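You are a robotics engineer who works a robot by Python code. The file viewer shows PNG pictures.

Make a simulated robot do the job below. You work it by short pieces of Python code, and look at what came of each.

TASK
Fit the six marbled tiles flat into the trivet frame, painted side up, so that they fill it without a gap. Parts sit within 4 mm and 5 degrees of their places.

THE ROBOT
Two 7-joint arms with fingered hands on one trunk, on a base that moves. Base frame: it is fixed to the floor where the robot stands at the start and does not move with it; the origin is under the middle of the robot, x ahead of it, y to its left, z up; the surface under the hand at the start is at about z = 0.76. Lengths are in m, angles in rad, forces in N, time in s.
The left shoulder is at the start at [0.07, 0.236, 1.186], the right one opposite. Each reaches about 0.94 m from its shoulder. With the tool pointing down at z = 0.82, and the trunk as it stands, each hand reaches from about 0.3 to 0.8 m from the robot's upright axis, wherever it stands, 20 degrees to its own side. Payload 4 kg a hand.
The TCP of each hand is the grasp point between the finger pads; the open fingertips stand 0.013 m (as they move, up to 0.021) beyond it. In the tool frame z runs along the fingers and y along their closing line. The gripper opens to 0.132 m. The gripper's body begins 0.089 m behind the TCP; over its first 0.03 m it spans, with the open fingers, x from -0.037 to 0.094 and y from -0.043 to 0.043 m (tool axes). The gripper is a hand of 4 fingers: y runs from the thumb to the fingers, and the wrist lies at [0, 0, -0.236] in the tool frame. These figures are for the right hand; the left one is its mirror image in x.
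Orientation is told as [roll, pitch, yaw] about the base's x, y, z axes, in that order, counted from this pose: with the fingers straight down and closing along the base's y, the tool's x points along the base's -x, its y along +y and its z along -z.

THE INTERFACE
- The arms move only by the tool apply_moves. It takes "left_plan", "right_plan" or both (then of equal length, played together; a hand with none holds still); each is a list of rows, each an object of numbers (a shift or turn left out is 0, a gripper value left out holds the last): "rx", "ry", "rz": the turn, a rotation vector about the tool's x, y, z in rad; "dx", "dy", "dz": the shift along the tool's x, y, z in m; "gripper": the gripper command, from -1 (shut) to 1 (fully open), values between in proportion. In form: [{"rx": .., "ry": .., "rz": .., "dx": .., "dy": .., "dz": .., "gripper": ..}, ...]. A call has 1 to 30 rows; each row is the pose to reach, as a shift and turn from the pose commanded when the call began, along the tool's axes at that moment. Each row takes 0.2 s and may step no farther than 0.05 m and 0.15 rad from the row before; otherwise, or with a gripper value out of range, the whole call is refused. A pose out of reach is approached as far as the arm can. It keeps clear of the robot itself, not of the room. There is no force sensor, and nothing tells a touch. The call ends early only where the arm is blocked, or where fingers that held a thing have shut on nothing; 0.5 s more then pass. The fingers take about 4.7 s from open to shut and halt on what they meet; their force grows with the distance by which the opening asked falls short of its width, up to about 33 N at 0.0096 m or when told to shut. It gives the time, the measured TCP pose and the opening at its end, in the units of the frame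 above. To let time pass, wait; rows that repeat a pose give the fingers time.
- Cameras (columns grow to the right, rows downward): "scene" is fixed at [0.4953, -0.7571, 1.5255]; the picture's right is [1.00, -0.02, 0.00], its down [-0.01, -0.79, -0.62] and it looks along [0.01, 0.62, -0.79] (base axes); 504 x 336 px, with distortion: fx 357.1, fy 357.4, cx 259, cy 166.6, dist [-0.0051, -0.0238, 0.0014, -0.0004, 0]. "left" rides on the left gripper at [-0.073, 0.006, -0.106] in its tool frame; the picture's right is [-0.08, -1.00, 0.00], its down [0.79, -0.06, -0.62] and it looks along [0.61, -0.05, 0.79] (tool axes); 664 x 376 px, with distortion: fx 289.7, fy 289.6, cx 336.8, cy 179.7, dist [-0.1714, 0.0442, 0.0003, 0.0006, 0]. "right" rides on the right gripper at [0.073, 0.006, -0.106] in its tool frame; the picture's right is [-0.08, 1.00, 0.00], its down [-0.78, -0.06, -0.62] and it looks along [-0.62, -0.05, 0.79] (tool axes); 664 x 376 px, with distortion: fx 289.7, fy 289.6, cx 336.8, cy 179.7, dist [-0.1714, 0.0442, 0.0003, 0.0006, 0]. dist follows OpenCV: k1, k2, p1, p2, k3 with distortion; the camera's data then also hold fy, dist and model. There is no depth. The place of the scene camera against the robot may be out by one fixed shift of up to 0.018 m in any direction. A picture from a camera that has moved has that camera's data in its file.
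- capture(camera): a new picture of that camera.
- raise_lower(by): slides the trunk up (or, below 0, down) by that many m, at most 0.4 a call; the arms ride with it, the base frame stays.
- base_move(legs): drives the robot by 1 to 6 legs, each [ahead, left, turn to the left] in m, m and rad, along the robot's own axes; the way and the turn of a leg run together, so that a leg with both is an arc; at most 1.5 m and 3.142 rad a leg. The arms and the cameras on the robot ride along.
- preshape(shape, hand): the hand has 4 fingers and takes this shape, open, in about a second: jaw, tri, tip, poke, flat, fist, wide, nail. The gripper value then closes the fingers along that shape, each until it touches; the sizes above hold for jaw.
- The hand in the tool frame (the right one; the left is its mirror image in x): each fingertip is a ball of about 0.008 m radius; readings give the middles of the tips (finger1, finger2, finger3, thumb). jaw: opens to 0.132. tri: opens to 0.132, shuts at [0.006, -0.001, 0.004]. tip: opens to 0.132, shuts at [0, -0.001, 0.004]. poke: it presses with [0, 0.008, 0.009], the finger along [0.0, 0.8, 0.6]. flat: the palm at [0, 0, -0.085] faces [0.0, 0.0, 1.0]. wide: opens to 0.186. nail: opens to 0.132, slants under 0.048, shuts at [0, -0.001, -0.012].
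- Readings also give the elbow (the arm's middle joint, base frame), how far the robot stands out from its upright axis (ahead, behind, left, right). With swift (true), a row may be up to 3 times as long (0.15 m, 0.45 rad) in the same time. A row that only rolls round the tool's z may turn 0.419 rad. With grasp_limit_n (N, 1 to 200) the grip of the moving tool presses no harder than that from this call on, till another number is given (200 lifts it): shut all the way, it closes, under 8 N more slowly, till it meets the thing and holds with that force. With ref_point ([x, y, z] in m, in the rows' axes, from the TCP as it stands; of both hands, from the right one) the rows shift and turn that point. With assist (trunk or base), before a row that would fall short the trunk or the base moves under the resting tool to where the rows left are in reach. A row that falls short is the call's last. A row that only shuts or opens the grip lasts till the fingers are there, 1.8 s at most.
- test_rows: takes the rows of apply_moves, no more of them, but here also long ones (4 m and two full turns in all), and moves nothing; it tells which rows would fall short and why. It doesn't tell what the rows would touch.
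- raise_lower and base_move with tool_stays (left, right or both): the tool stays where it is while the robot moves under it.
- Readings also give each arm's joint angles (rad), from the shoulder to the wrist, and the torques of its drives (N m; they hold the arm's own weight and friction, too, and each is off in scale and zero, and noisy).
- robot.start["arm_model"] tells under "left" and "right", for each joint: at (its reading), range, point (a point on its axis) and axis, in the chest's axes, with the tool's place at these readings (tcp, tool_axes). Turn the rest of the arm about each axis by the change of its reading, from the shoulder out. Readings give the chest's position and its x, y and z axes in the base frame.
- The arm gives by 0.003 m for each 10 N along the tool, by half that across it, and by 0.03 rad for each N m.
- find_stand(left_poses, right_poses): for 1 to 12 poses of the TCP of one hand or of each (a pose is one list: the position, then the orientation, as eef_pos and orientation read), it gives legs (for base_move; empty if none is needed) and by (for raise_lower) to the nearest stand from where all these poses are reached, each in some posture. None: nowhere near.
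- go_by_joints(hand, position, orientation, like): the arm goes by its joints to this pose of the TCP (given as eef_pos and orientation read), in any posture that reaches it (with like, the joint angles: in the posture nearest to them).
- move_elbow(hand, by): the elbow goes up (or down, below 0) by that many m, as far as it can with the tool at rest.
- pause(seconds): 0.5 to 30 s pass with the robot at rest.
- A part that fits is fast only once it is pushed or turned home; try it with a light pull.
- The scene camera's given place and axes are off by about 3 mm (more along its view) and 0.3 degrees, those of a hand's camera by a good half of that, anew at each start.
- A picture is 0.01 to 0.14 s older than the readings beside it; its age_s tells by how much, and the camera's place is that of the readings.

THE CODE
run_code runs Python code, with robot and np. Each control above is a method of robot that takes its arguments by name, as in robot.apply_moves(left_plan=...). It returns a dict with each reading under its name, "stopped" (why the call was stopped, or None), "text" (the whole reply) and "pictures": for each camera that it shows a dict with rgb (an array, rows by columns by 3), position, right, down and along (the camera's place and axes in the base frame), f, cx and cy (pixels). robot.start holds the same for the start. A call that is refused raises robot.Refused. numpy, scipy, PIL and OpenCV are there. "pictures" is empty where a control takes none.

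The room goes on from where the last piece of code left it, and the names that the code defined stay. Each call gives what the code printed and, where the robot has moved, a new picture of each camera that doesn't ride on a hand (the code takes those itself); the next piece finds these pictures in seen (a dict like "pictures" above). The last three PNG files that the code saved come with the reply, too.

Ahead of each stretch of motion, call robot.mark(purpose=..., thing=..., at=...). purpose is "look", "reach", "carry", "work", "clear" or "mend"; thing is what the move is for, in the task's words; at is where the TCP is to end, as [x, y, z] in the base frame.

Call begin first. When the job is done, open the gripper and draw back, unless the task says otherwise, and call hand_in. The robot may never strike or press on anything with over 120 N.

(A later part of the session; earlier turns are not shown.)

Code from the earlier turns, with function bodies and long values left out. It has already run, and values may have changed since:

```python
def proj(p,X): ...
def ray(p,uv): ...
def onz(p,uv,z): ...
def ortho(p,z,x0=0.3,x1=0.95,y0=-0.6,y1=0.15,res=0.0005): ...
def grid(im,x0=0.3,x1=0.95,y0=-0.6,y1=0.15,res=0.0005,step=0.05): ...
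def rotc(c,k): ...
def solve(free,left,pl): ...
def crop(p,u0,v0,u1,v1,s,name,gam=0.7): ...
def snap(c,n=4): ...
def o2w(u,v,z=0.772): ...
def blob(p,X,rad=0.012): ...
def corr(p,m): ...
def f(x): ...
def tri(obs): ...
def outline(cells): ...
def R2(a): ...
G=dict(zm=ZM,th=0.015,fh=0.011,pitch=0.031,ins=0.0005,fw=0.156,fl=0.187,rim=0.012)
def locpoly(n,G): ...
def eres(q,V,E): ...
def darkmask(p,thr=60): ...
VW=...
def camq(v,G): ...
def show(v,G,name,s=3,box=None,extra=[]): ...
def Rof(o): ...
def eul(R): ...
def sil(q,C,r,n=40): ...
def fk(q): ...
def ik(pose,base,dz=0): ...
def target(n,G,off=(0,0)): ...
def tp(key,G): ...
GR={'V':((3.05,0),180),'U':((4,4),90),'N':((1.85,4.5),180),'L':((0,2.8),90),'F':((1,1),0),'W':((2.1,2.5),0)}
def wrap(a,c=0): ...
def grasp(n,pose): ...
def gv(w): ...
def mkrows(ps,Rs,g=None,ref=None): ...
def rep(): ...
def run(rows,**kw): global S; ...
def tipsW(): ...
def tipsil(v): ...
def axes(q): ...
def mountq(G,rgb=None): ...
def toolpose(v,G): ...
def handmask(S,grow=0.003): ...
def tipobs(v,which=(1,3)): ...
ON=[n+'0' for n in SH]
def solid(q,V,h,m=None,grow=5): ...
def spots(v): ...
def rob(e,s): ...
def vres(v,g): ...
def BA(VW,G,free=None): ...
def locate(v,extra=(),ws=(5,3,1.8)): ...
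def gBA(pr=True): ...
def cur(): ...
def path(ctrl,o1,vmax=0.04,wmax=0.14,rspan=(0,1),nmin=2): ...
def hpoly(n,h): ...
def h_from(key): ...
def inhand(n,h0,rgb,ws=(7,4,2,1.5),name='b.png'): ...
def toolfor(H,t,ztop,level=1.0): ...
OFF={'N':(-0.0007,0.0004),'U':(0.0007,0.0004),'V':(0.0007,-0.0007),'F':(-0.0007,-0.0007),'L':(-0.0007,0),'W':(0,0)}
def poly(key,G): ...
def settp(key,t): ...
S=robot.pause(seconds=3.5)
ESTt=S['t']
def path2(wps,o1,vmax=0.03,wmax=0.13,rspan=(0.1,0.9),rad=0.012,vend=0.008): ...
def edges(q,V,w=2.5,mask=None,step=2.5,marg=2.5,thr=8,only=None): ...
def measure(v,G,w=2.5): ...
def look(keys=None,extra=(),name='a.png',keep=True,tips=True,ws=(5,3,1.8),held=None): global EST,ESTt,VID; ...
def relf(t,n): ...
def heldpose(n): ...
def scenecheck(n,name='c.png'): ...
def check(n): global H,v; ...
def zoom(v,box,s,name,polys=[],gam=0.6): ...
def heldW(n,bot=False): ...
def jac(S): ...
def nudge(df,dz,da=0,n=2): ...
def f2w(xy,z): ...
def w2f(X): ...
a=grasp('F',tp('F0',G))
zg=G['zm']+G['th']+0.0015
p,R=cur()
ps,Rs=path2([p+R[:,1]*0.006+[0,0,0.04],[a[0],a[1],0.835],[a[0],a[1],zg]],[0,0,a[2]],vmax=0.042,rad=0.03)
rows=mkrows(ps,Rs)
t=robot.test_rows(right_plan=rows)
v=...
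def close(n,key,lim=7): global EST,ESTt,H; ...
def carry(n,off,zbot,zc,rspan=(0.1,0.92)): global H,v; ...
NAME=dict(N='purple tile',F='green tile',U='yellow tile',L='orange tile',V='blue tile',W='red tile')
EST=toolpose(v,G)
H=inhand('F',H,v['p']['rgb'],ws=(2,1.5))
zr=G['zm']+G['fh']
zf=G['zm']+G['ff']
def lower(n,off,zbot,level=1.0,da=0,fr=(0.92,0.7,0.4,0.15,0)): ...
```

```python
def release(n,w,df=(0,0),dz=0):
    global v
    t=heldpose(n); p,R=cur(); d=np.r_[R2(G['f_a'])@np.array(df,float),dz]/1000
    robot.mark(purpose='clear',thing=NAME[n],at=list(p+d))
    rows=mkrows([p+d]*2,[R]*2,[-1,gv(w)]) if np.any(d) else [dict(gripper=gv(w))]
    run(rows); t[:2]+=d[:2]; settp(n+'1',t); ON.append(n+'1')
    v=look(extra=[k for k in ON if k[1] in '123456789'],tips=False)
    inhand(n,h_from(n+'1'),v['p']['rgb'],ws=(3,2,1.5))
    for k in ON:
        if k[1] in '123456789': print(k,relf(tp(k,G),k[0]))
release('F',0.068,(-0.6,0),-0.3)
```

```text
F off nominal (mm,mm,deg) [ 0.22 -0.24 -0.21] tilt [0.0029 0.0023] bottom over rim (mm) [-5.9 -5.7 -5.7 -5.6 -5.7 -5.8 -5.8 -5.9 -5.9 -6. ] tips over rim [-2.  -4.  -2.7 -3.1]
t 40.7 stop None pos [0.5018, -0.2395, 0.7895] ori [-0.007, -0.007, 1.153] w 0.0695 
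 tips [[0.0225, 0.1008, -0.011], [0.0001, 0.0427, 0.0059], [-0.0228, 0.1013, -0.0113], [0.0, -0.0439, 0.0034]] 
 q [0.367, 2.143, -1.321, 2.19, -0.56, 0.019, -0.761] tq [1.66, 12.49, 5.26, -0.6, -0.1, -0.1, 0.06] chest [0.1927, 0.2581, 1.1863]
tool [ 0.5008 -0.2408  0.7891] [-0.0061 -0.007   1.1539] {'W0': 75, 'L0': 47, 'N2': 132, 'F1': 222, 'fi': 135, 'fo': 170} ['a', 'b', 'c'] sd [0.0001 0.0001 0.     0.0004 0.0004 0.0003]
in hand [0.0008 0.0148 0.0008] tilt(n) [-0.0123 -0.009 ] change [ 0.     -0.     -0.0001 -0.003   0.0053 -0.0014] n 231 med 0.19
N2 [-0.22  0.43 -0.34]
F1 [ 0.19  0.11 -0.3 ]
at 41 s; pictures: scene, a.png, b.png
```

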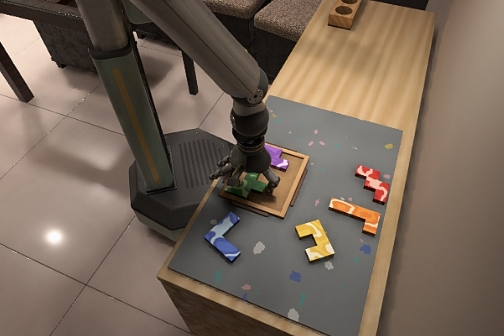

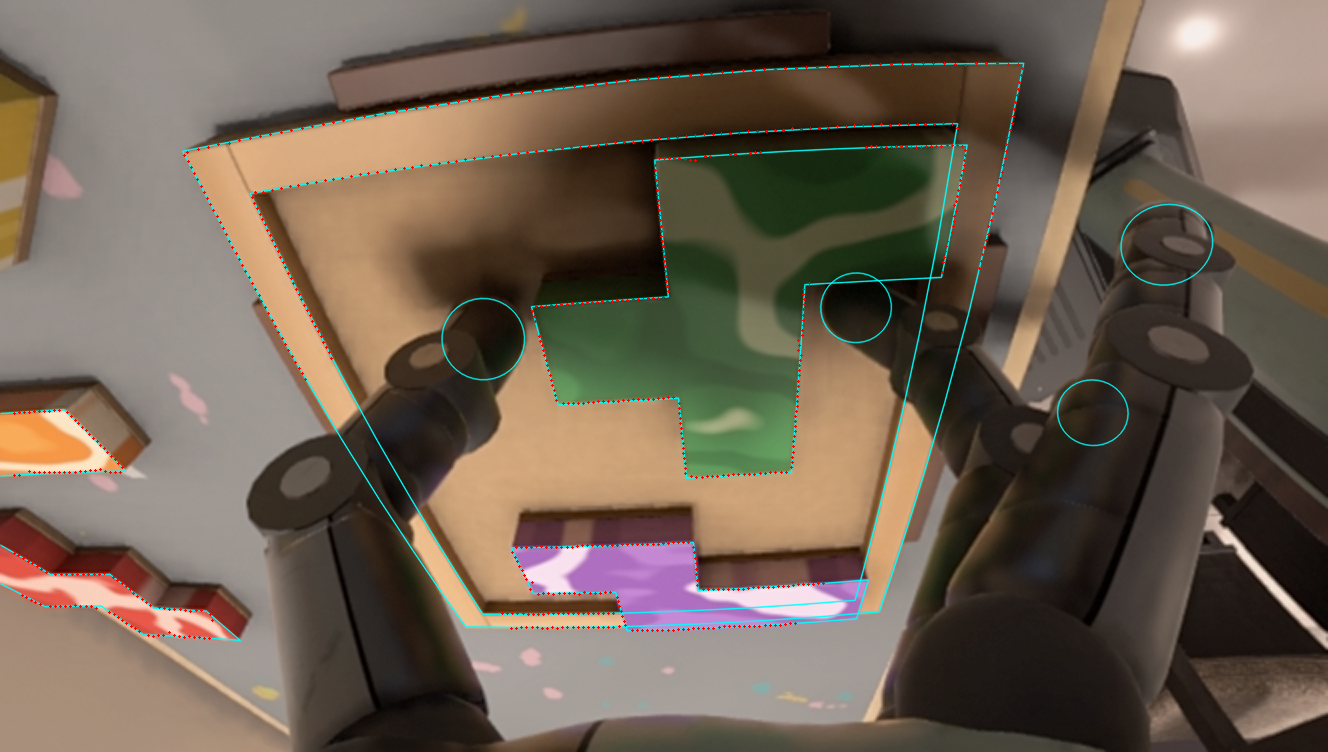

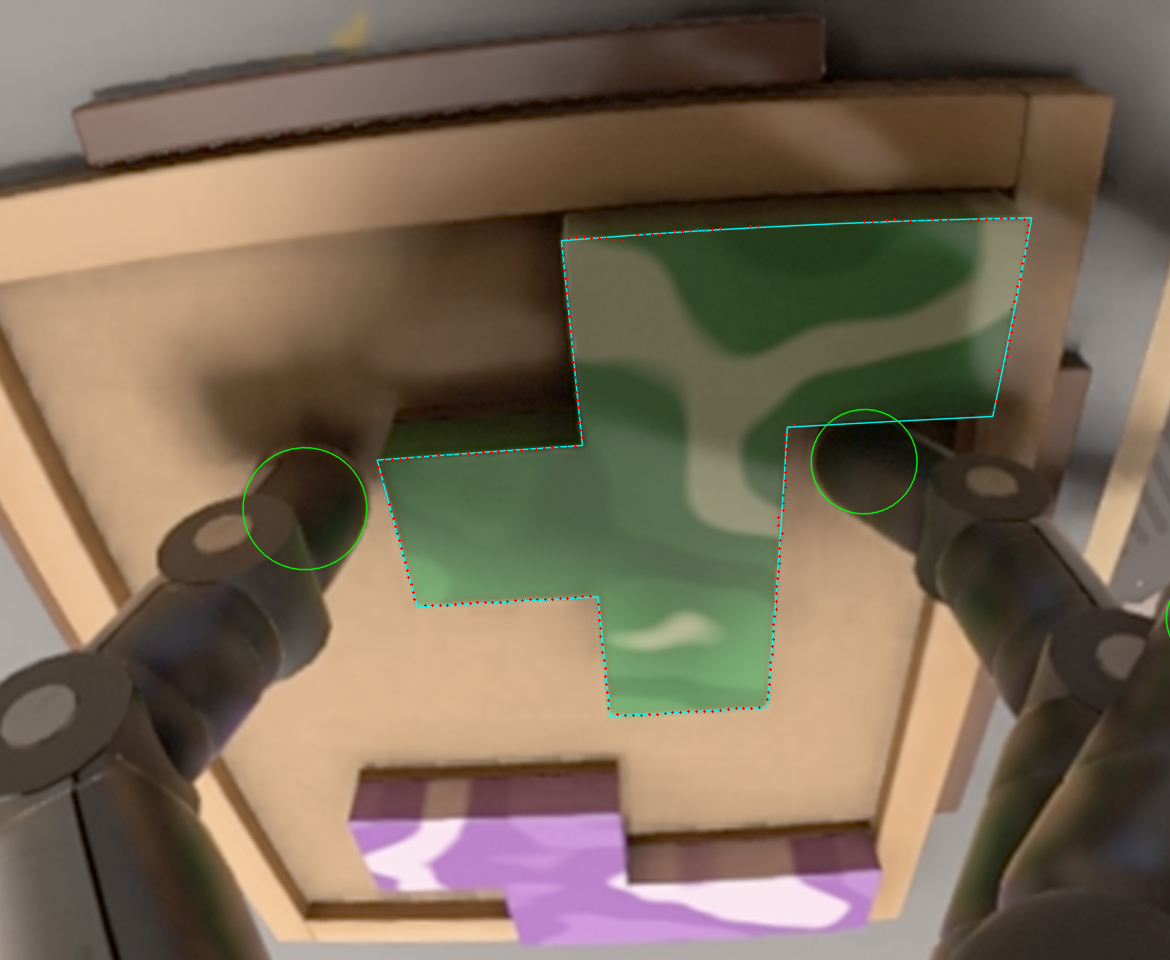

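```python
gBA(); EST=toolpose(v,G)
for k in('N2','F1'): print(k,relf(tp(k,G),k[0]))
GR['U']=((3.53,4),0)
a=grasp('U',tp('U0',G)); zg=G['zm']+G['th']+0.0013; p,R=cur(); print(a)
robot.mark(purpose='reach',thing='yellow tile',at=[a[0],a[1],zg])
ps,Rs=path2([p+[0,0,0.045],[a[0],a[1],0.835]],[0,0,a[2]],vmax=0.042,rad=0.02,rspan=(0.15,1))
rows=mkrows(ps,Rs); t=robot.test_rows(right_plan=rows); print(len(rows),t['text'])
assert 'every row' in t['text']
run(rows); S=robot.preshape(shape='jaw',hand='right'); rep()
v=look(extra=['U0']); a=grasp('U',tp('U0',G)); print(a)
ps,Rs=path([[a[0],a[1],0.82],[a[0],a[1],zg]],[0,0,a[2]],vmax=0.011,rspan=(0,0.6))
run(mkrows(ps,Rs,gv(0.101)))
v=look(tips=False,name='b.png')
```

```text
zm 0.7685±0.0004 | th 0.0146±0.0001 | fh 0.0115±0.0001 | pitch 0.0300±0.0000 | ins 0.0005±0.0000 | fw 0.1515±0.0002 | fl 0.1816±0.0002 | rim 0.0117±0.0000 | f_x 0.5347±0.0002 | f_y -0.2007±0.0002 | f_a -0.4097±0.0012 | m_right0 0.0002±0.0002 | m_right1 -0.0013±0.0002 | m_right2 0.0004±0.0003 | m_right3 0.0058±0.0006 | m_right4 0.0044±0.0009 | m_right5 0.0023±0.0009 | ff 0.0051±0.0001
N2 [-0.22  0.49 -0.41]
F1 [ 0.18  0.11 -0.3 ]
[ 0.641  -0.3892  0.2919]
11 every row is in reach
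right fingertips at the last pose, as now bent (base frame): [[0.59, -0.298, 0.846], [0.628, -0.347, 0.83], [0.634, -0.285, 0.846], [0.654, -0.43, 0.832]]
t 43.5 stop None pos [0.6415, -0.3897, 0.8349] ori [0.004, 0.001, 0.292] w 0.0691 
 tips [[0.0226, 0.1024, -0.0124], [0.0, 0.0425, 0.0061], [-0.0233, 0.1025, -0.0115], [0.0, -0.0439, 0.0034]] 
 q [0.244, 1.881, -0.86, 1.412, -1.011, 0.389, -0.262] tq [6.8, 16.79, 7.52, -3.14, -0.04, -0.14, 0.12] chest [0.1933, 0.2572, 1.1841]
t 44.4 stop None pos [0.6416, -0.3896, 0.835] ori [0.002, -0.001, 0.292] w 0.1312 
 tips [[0.0238, 0.075, 0.0043], [0.0003, 0.0724, 0.0054], [-0.0225, 0.0743, 0.0055], [-0.0003, -0.0732, 0.0044]] 
 q [0.244, 1.881, -0.86, 1.414, -1.009, 0.387, -0.262] tq [6.26, 16.72, 7.87, -3.33, -0.11, -0.07, 0.06] chest [0.1932, 0.2572, 1.1841]
tool [ 0.6418 -0.3897  0.8354] [ 0.0008 -0.0018  0.2927] {'W0': 17, 'L0': 136, 'U0': 220, 'N2': 12, 'fi': 43, 'fo': 38} ['k', 'l', 't'] sd [0.0001 0.0001 0.0001 0.0007 0.0007 0.0005]
[ 0.6411 -0.3893  0.2915]
t 46.2 stop None pos [0.6404, -0.3874, 0.7842] ori [-0.006, 0.004, 0.291] w 0.1011 
 tips [[0.0229, 0.0579, 0.005], [-0.0004, 0.058, 0.0049], [-0.0229, 0.0585, 0.0045], [0.0, -0.0604, 0.0045]] 
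 q [0.215, 1.792, -0.892, 1.374, -0.942, 0.328, -0.257] tq [6.99, 16.97, 7.24, -2.79, -0.04, -0.09, 0.1] chest [0.1933, 0.2572, 1.1841]
tool [ 0.6402 -0.3886  0.7832] [-0.0053  0.0034  0.2927] {'L0': 74, 'U0': 263, 'fi': 88, 'fo': 54} ['k', 'l', 't'] sd [0.0001 0.0001 0.0001 0.0006 0.0007 0.0006]
at 46 s; pictures: scene, a.png, b.png
```

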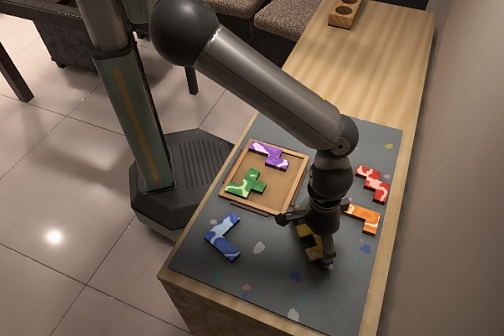

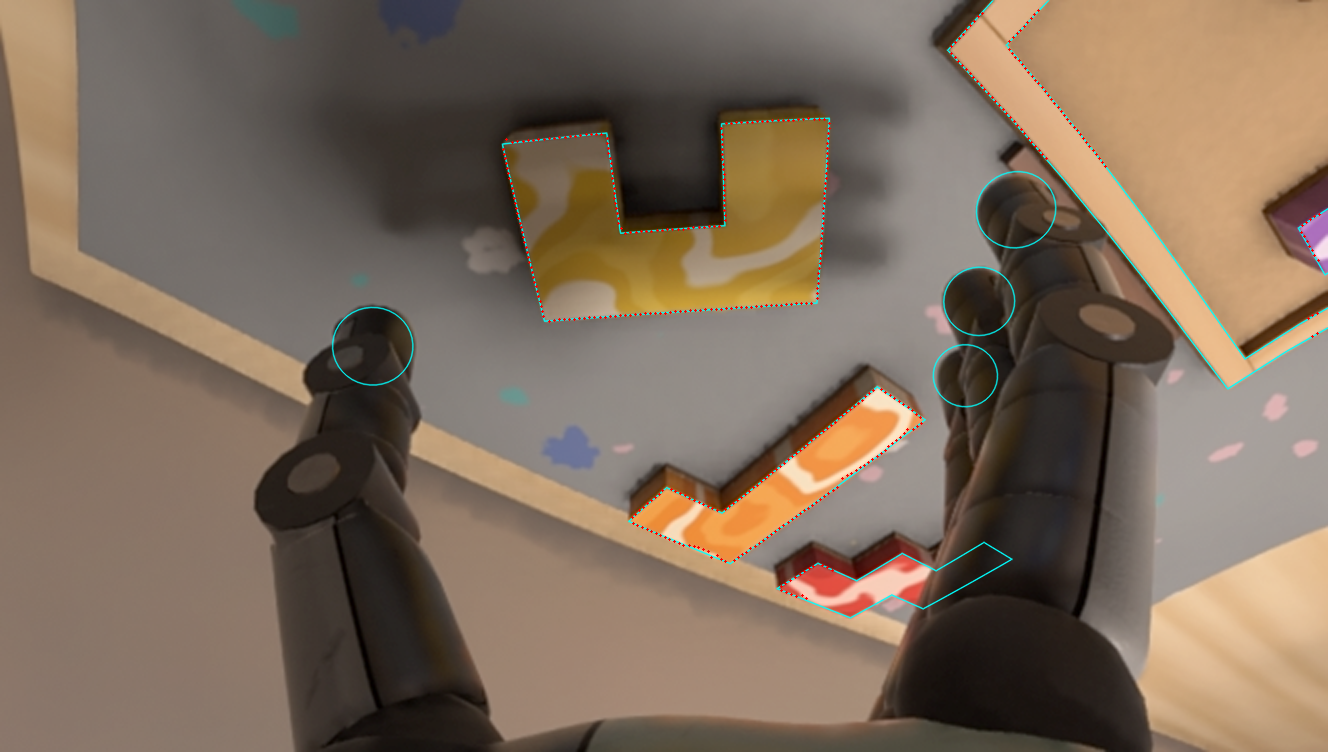

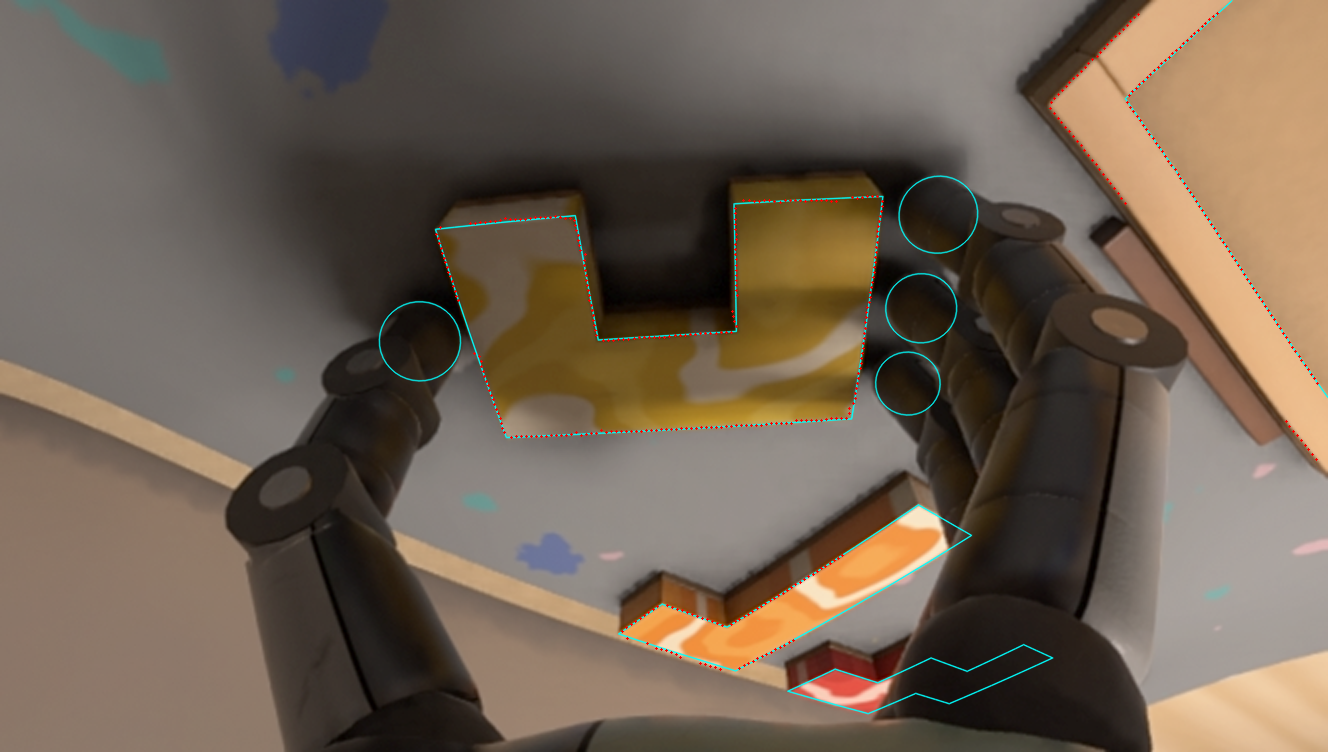

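```python
def close(n,key,dzg,lim=7):
    global H,EST,ESTt
    a=grasp(n,tp(key,G)); p,R=cur(); pg=np.r_[a[:2],G['zm']+G['th']+dzg]; Rg=Rof([0,0,a[2]])
    if abs(pg[2]-p[2])>0.0005 or np.linalg.norm(pg-p)>0.0016: rows=mkrows([pg]*2,[Rg]*2); rows[1]['gripper']=-1
    else: rows=[dict(gripper=-1)]; pg,Rg=p,R
    run(rows,grasp_limit_n=lim); EST=(pg,Rg); ESTt=S['t']
    H=inhand(n,h_from(key),snap('right')['rgb']); ON.remove(key)
close('U','U0',0.0014)
```

```text
t 48.7 stop None pos [0.6411, -0.388, 0.7849] ori [0.003, 0.002, 0.292] w 0.0817 
 tips [[0.0228, 0.0501, 0.0041], [0.0001, 0.0492, 0.0046], [-0.0232, 0.0477, 0.0045], [0.0, -0.0539, 0.0034]] 
 q [0.215, 1.791, -0.885, 1.363, -0.951, 0.342, -0.265] tq [7.01, 17.21, 7.36, -2.86, -0.05, 0.06, 0.1] chest [0.1933, 0.2571, 1.1841]
in hand [-0.0015 -0.0022  0.0014] tilt(n) [-0.0032  0.002 ] change [ 0.0006 -0.0022  0.      0.0021  0.0032  0.0038] n 204 med 0.21
at 49 s; pictures: scene, b.png
```

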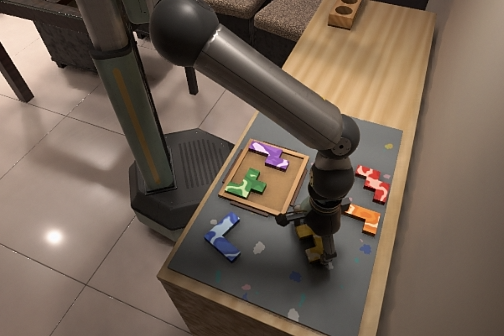

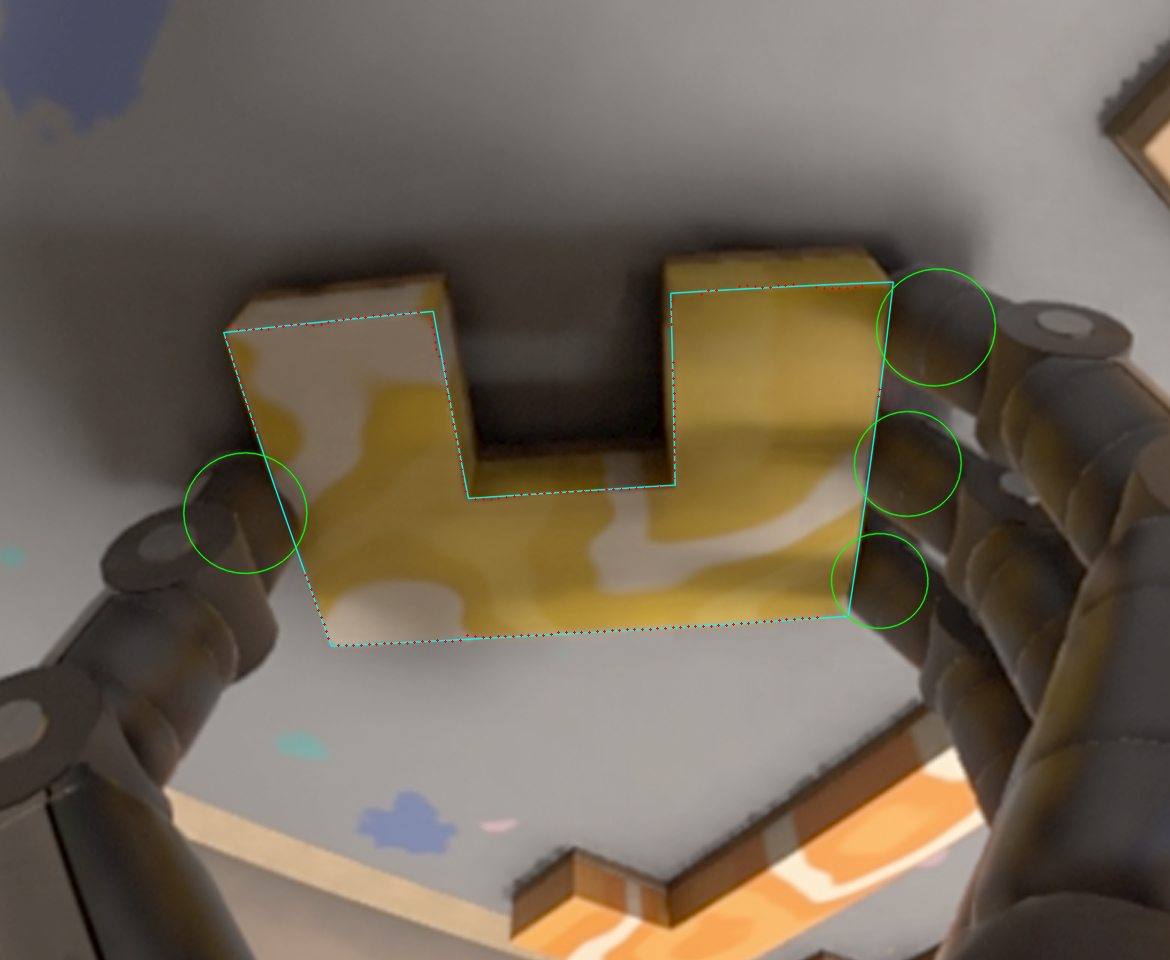

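```python
zr=G['zm']+G['fh']; zf=G['zm']+G['ff']; zt=zf+G['th']
carry('U',(0.0004,0.0001),zt+0.003,0.814)
```

```text
[ 0.5965 -0.176   0.8073] [ 0.     -0.     -0.4059]
11 every row is in reach
right fingertips at the last pose, as now bent (base frame): [[0.595, -0.121, 0.804], [0.616, -0.13, 0.804], [0.637, -0.14, 0.804], [0.575, -0.225, 0.806]]
t 51.3 stop None pos [0.5979, -0.1752, 0.8076] ori [0.002, -0.001, -0.405] w 0.0816 
 tips [[0.0228, 0.0501, 0.0041], [0.0, 0.0473, 0.0052], [-0.0232, 0.0477, 0.0045], [0.0, -0.0539, 0.0034]] 
 q [0.463, 1.887, -0.949, 2.14, -1.026, -0.002, 1.007] tq [5.64, 11.55, 7.91, -0.41, -0.02, 0.11, 0.02] chest [0.1932, 0.2576, 1.1841]
in hand [-0.0014 -0.0021  0.0015] tilt(n) [0.0003 0.0029] change [ 0.0001  0.0001  0.      0.0009 -0.0035  0.0013] n 215 med 0.1
tool [ 0.5968 -0.1753  0.8086] [ 0.0028 -0.0001 -0.4048] {'W0': 60, 'L0': 71, 'N2': 129, 'F1': 139, 'fi': 45, 'fo': 75} ['a', 'c', 'm', 'n'] sd [0.0001 0.0001 0.0001 0.0004 0.0005 0.0004]
U off nominal (mm,mm,deg) [ 0.32  1.01 -0.01] tilt [-0.0003  0.0003] bottom over rim (mm) [12.5 12.5 12.5 12.5 12.5 12.5 12.5 12.5] tips over rim [16.6 15.5 16.2 15.5]
at 51 s; pictures: scene, b.png, a.png
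```

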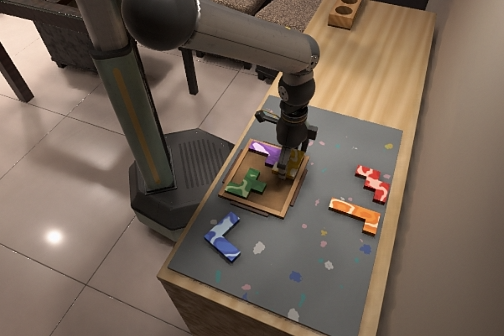

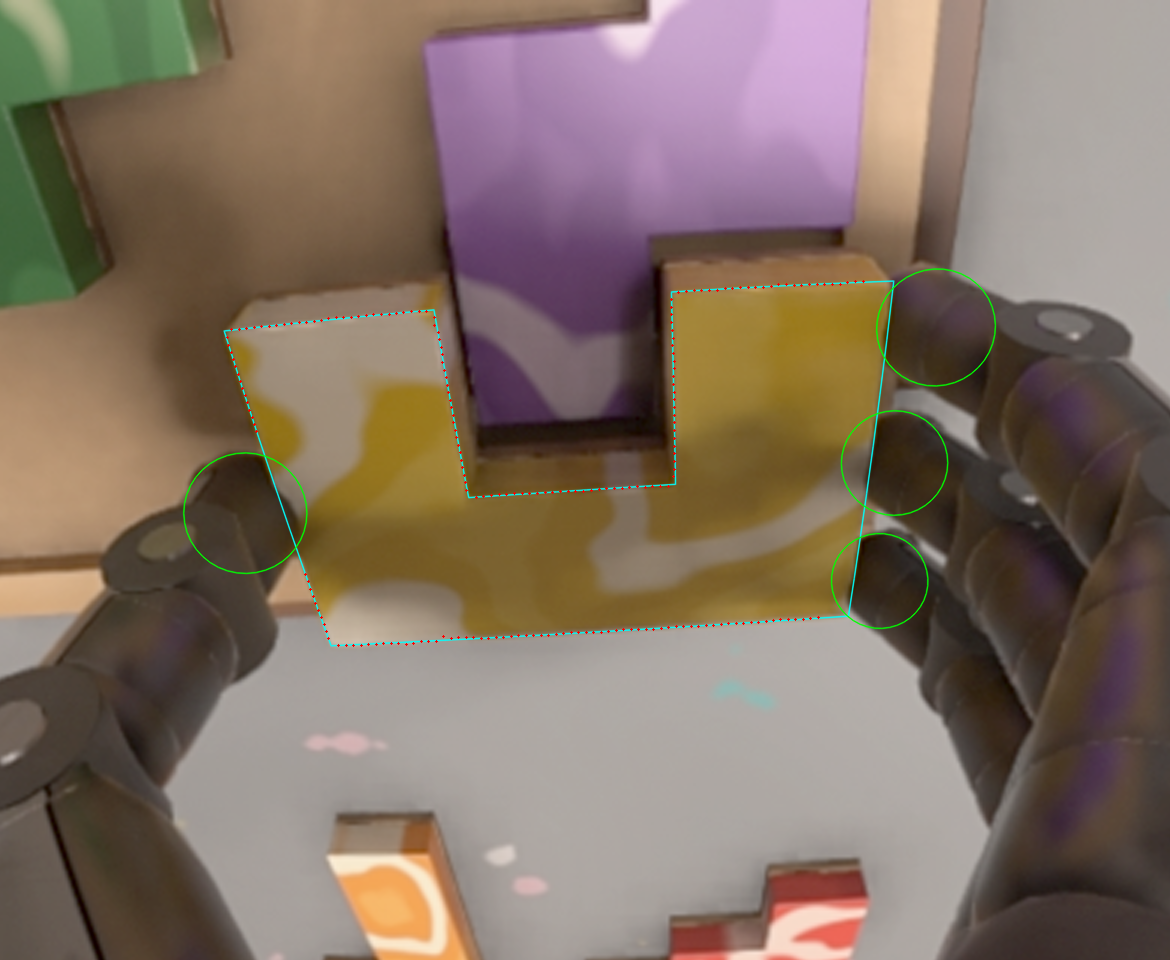

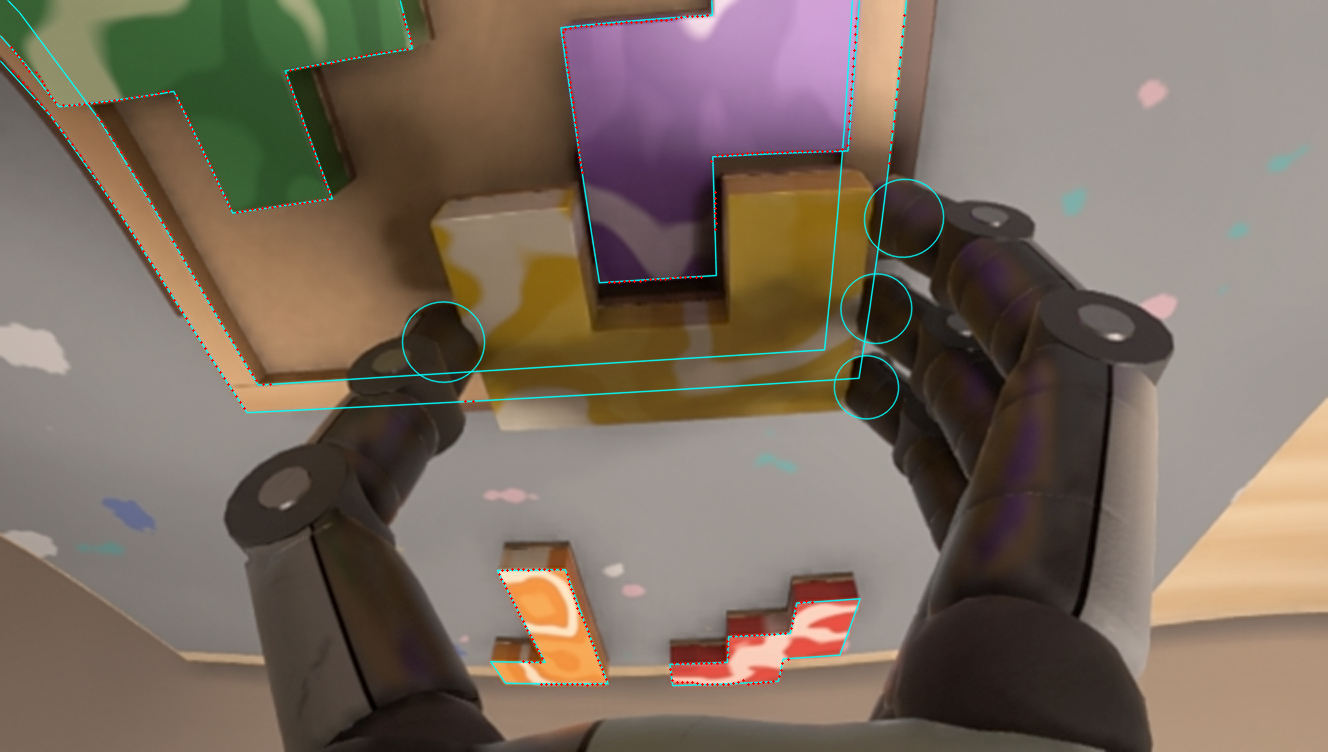

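```python
def refresh(n):
    global EST,H,zr,zf,zt
    gBA(); EST=toolpose(v,G); H=inhand(n,H,v['p']['rgb'],ws=(2,1.5),name=None); heldpose(n)
    zr=G['zm']+G['fh']; zf=G['zm']+G['ff']; zt=zf+G['th']
    for k in ON:
        if k[1] in '123456789': print(k,relf(tp(k,G),k[0]))
refresh('U')
lower('U',(0.0004,0.0001),zr+0.0012,fr=(0.95,0.82,0.6,0.35,0.12,0))
check('U'); VW.pop();
```

```text
zm 0.7686±0.0004 | th 0.0146±0.0001 | fh 0.0115±0.0001 | pitch 0.0300±0.0000 | ins 0.0005±0.0000 | fw 0.1516±0.0002 | fl 0.1817±0.0002 | rim 0.0117±0.0000 | f_x 0.5348±0.0002 | f_y -0.2007±0.0002 | f_a -0.4093±0.0010 | m_right0 0.0002±0.0002 | m_right1 -0.0013±0.0002 | m_right2 0.0002±0.0003 | m_right3 0.0057±0.0005 | m_right4 0.0045±0.0007 | m_right5 0.0022±0.0008 | ff 0.0051±0.0001
in hand [-0.0014 -0.0022  0.0014] tilt(n) [0.0025 0.0041] change [ 0.     -0.0001 -0.      0.0011 -0.0022  0.0003] n 215 med 0.09
U off nominal (mm,mm,deg) [ 0.35  0.88 -0.06] tilt [-0.002   0.0018] bottom over rim (mm) [12.4 12.5 12.5 12.3 12.3 12.4 12.4 12.4] tips over rim [16.5 15.4 16.1 15.4]
N2 [-0.18  0.45 -0.35]
F1 [ 0.19  0.09 -0.29]
delta [-0.0003 -0.0007 -0.0112] [0.0008 0.0026 0.001 ]
t 53.0 stop None pos [0.5971, -0.175, 0.7978] ori [0.003, -0.001, -0.403] w 0.0816 
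 tips [[0.0228, 0.0501, 0.0041], [0.0, 0.0473, 0.0052], [-0.0232, 0.0477, 0.0045], [0.0, -0.0539, 0.0034]] 
 q [0.45, 1.871, -0.967, 2.124, -1.007, -0.016, 0.997] tq [5.36, 11.85, 7.91, -0.33, 0.0, -0.12, 0.03] chest [0.1931, 0.2577, 1.1841]
in hand [-0.0014 -0.0023  0.0015] tilt(n) [0.0036 0.0046] change [-0.0001 -0.0001  0.0001  0.0006 -0.0012  0.0011] n 215 med 0.14
tool [ 0.5964 -0.1761  0.7984] [ 0.0043  0.0003 -0.4026] {'W0': 26, 'L0': 52, 'N2': 77, 'F1': 136, 'fi': 51, 'fo': 71} ['a', 'c', 'm', 'n'] sd [0.0001 0.0001 0.0001 0.0005 0.0005 0.0004]
U off nominal (mm,mm,deg) [ 0.24 -0.05  0.01] tilt [-0.0029  0.0016] bottom over rim (mm) [2.  2.2 2.2 2.  2.  2.1 2.1 2. ] tips over rim [6.4 5.2 5.9 5.1]
at 53 s; pictures: scene, b.png, a.png
```

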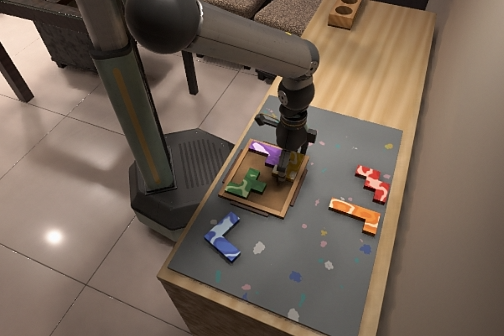

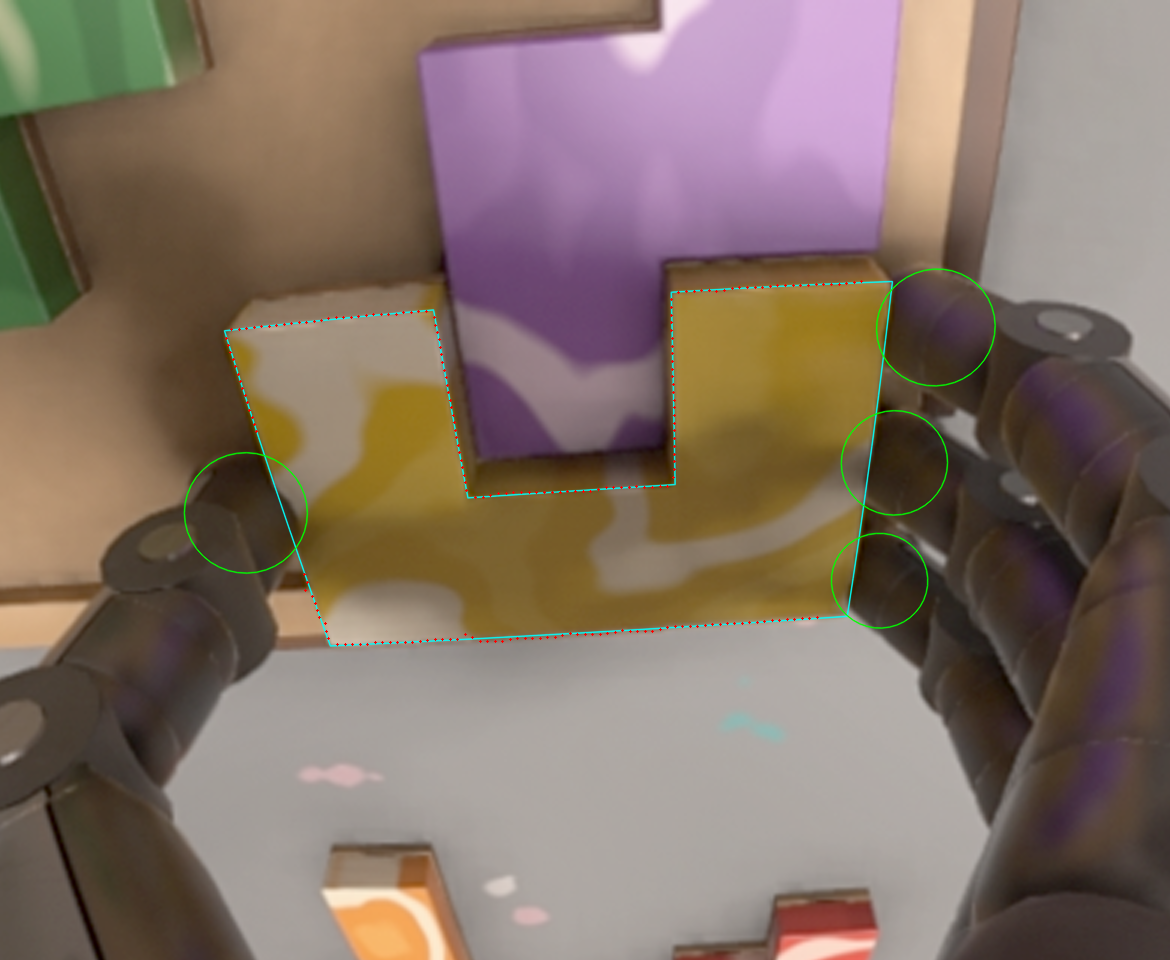

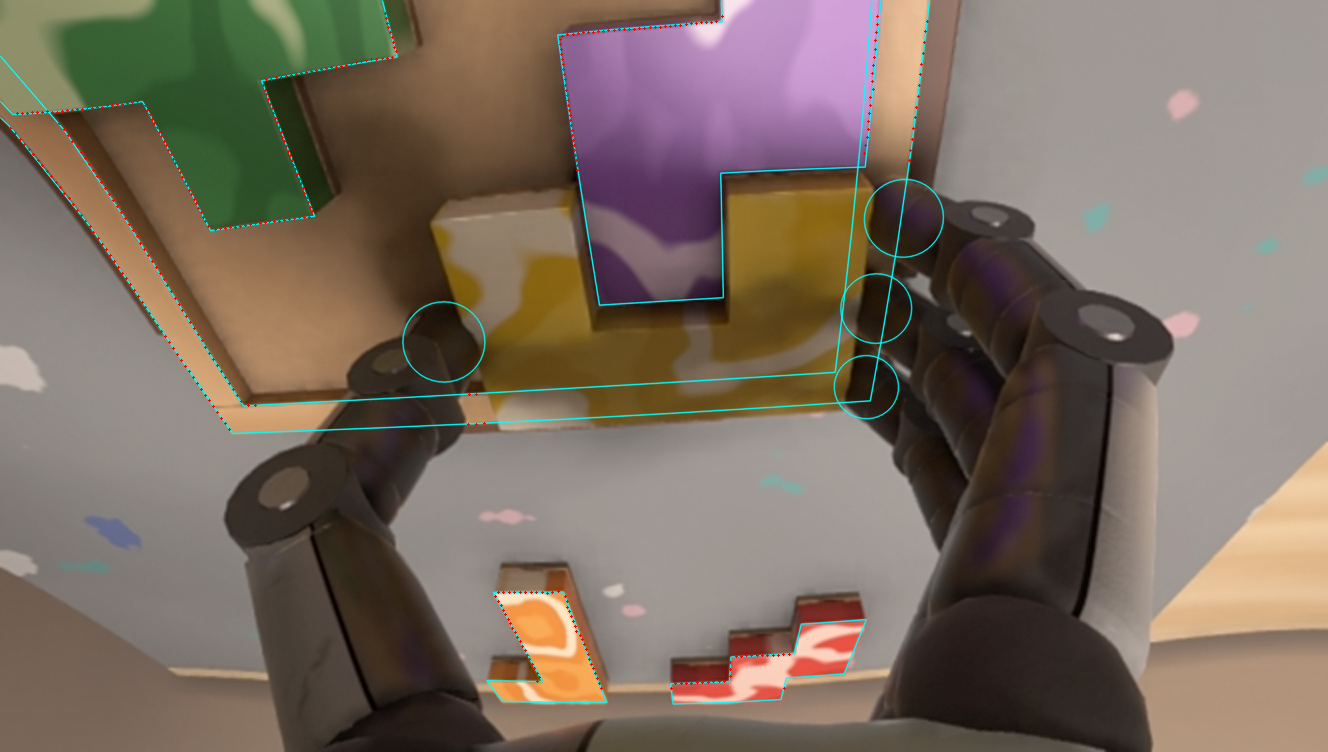

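```python
nudge((0.3,0.0),-3.5,n=3)
t=check('U'); VW.pop(); r=relf(t,'U')
if abs(r[0])<1.05 and abs(r[1])<0.9 and heldW('U',True)[:,2].max()<zr-0.0004:
    release('U',0.098)
```

```text
t 53.8 stop None pos [0.5974, -0.176, 0.7946] ori [0.003, -0.001, -0.403] w 0.0816 
 tips [[0.0228, 0.0501, 0.0041], [0.0, 0.0473, 0.0052], [-0.0232, 0.0477, 0.0045], [0.0, -0.0539, 0.0034]] 
 q [0.447, 1.862, -0.967, 2.121, -1.004, -0.023, 0.997] tq [5.67, 11.76, 8.04, -0.17, -0.02, -0.09, 0.09] chest [0.1931, 0.2577, 1.1841]
in hand [-0.0015 -0.0023  0.0015] tilt(n) [0.0047 0.0073] change [-0.     -0.      0.      0.0027 -0.001   0.0004] n 215 med 0.12
tool [ 0.5969 -0.1753  0.7952] [ 0.0041  0.0004 -0.4029] {'W0': 24, 'L0': 51, 'N2': 79, 'F1': 135, 'fi': 53, 'fo': 69} ['a', 'c', 'm', 'n'] sd [0.0001 0.0001 0.0001 0.0005 0.0005 0.0004]
U off nominal (mm,mm,deg) [ 0.34  0.85 -0.03] tilt [-0.0027  0.0046] bottom over rim (mm) [-1.1 -0.8 -1.1 -1.4 -1.3 -1.1 -1.  -1.2] tips over rim [3.2 2.1 2.8 2. ]
U off nominal (mm,mm,deg) [ 0.34  0.85 -0.03] tilt [-0.0027  0.0046] bottom over rim (mm) [-1.1 -0.8 -1.1 -1.4 -1.3 -1.1 -1.  -1.2] tips over rim [3.2 2.1 2.8 2. ]
t 55.2 stop None pos [0.597, -0.1761, 0.7955] ori [0.003, -0.001, -0.403] w 0.0976 
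 tips [[0.0234, 0.0569, 0.006], [0.0006, 0.0567, 0.0066], [-0.0235, 0.0564, 0.0056], [0.0002, -0.0588, 0.0039]] 
 q [0.447, 1.866, -0.97, 2.122, -1.0, -0.023, 0.995] tq [5.41, 11.43, 8.1, 0.09, -0.09, -0.08, 0.09] chest [0.193, 0.2577, 1.1841]
tool [ 0.596  -0.1757  0.7951] [ 0.0038  0.0002 -0.4032] {'W0': 23, 'L0': 51, 'N2': 175, 'F1': 136, 'U1': 268, 'fi': 56, 'fo': 118} ['a', 'c', 'm', 'n'] sd [0.0001 0.0001 0.     0.0004 0.0004 0.0003]
in hand [-0.0009 -0.0023  0.0065] tilt(n) [-0.0023  0.007 ] change [ 0.0001  0.0001 -0.0002  0.0032  0.0025  0.0012] n 269 med 0.21
N2 [-0.38  0.21  0.08]
F1 [ 0.11  0.07 -0.25]
U1 [-0.67 -0.05 -0.21]
at 55 s; pictures: scene, a.png, b.png
```

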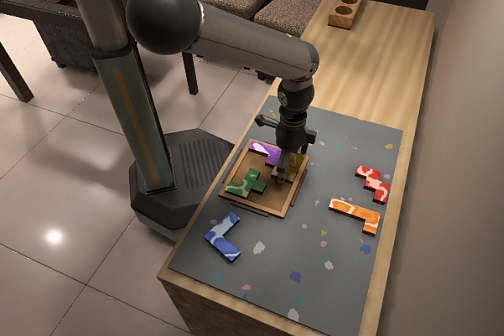

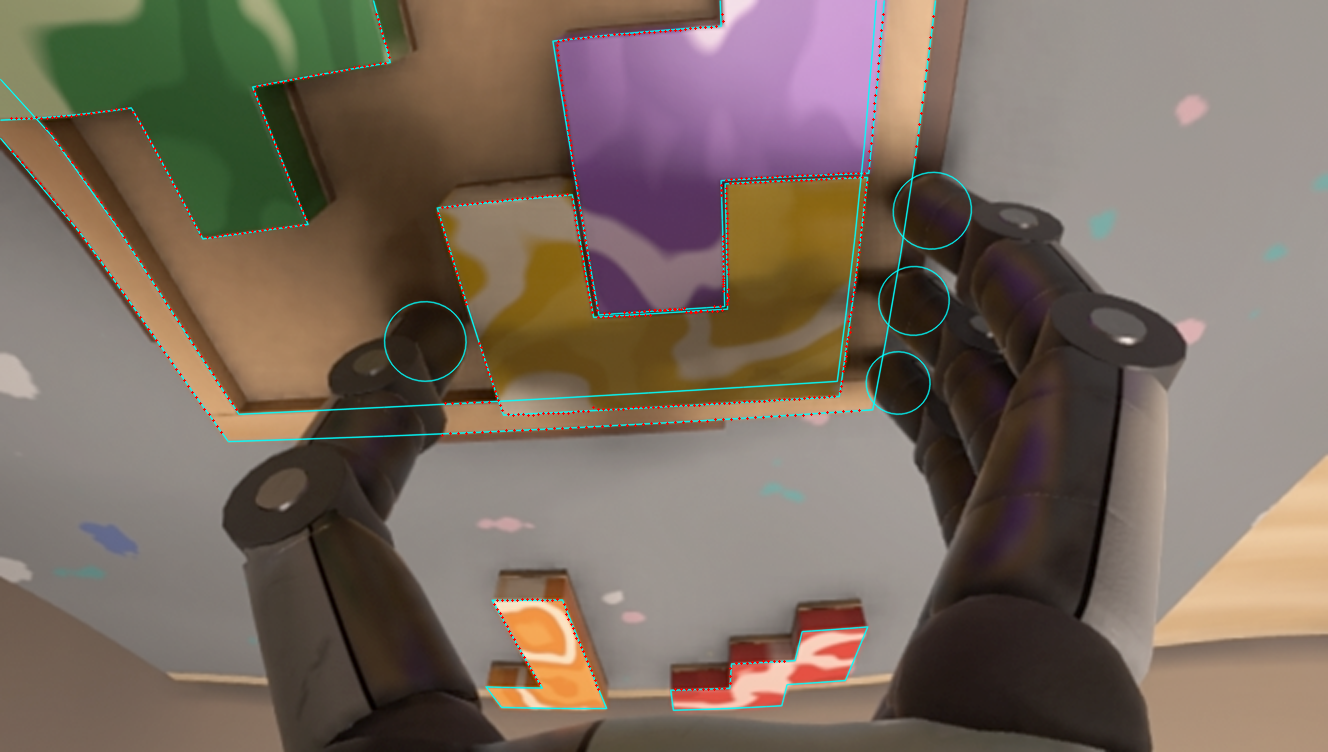

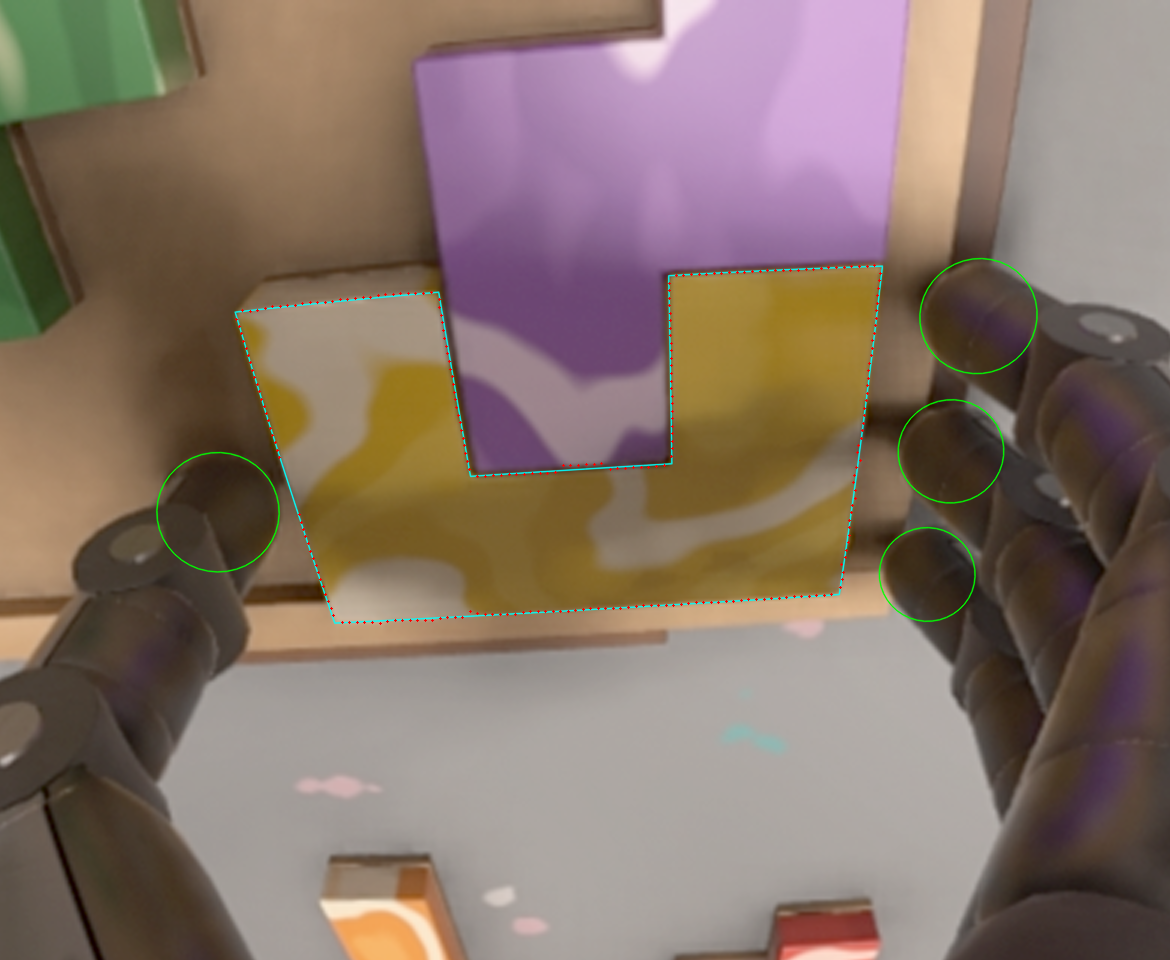

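```python
def renew(keys):
    out=[]
    for k in keys:
        k2=k[0]+str(int(k[1])+1); settp(k2,tp(k,G)); ON[ON.index(k)]=k2; out.append(k2)
    return out
def inframe(): return [k for k in ON if k[1] in '123456789']
def status():
    for k in inframe(): print(k,relf(tp(k,G),k[0]))
VW.pop()
p,R=cur(); th_=R@np.array([0,-0.0588,0.0038]); print(w2f(p+th_)*1000,(p+th_)[2],zt)
W=[f2w([0.002,-0.013],zt+0.004),f2w([0.0015,0.002],zt+0.004),f2w([0.0015,0.016],zt-0.0015),f2w([0.0085,0.016],zt-0.0015)]
W=[w-th_ for w in W]
robot.mark(purpose='work',thing='yellow tile',at=list(W[-1]))
ps,Rs=path2(W,eul(R),vmax=0.012,rad=0.008,vend=0.002); print((w2f(ps+th_)*1000).round(1).T)
run(mkrows(ps,Rs))
ks=renew(['N2','U1']); settp('U2',target('U',G,(0.001,0)))
v=look(extra=ks,tips=False); status()
```

```text
[ 46.5858 -11.504 ] 0.7910851416663712 0.7883417356706756
[[ 44.2  40.4  34.2  24.6  13.4   3.    1.6   1.5   2.7   6.2   8.5]
 [-11.6 -11.7 -11.9 -12.2 -12.6 -10.2   0.7   9.7  15.1  16.   16. ]]
t 58.4 stop None pos [0.5731, -0.1362, 0.7893] ori [0.004, 0.003, -0.408] w 0.098 
 tips [[0.0234, 0.0569, 0.006], [0.0006, 0.0567, 0.0066], [-0.0235, 0.0564, 0.0056], [0.0003, -0.0589, 0.0029]] 
 q [0.44, 1.845, -0.969, 2.251, -1.011, -0.11, 1.119] tq [6.83, 11.06, 8.7, -0.24, 0.14, -0.89, -0.07] chest [0.193, 0.2583, 1.1868]
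tool [ 0.572  -0.1353  0.7899] [ 0.0029  0.0051 -0.4069] {'W0': 9, 'L0': 3, 'N3': 231, 'F1': 175, 'U2': 165, 'fi': 32, 'fo': 99} ['m'] sd [0.0001 0.0001 0.0001 0.0007 0.0005 0.0004]
N3 [-0.28  0.45 -0.57]
F1 [ 0.11  0.07 -0.25]
U2 [ 1.33  0.32 -0.04]
at 58 s; pictures: scene, a.png
```

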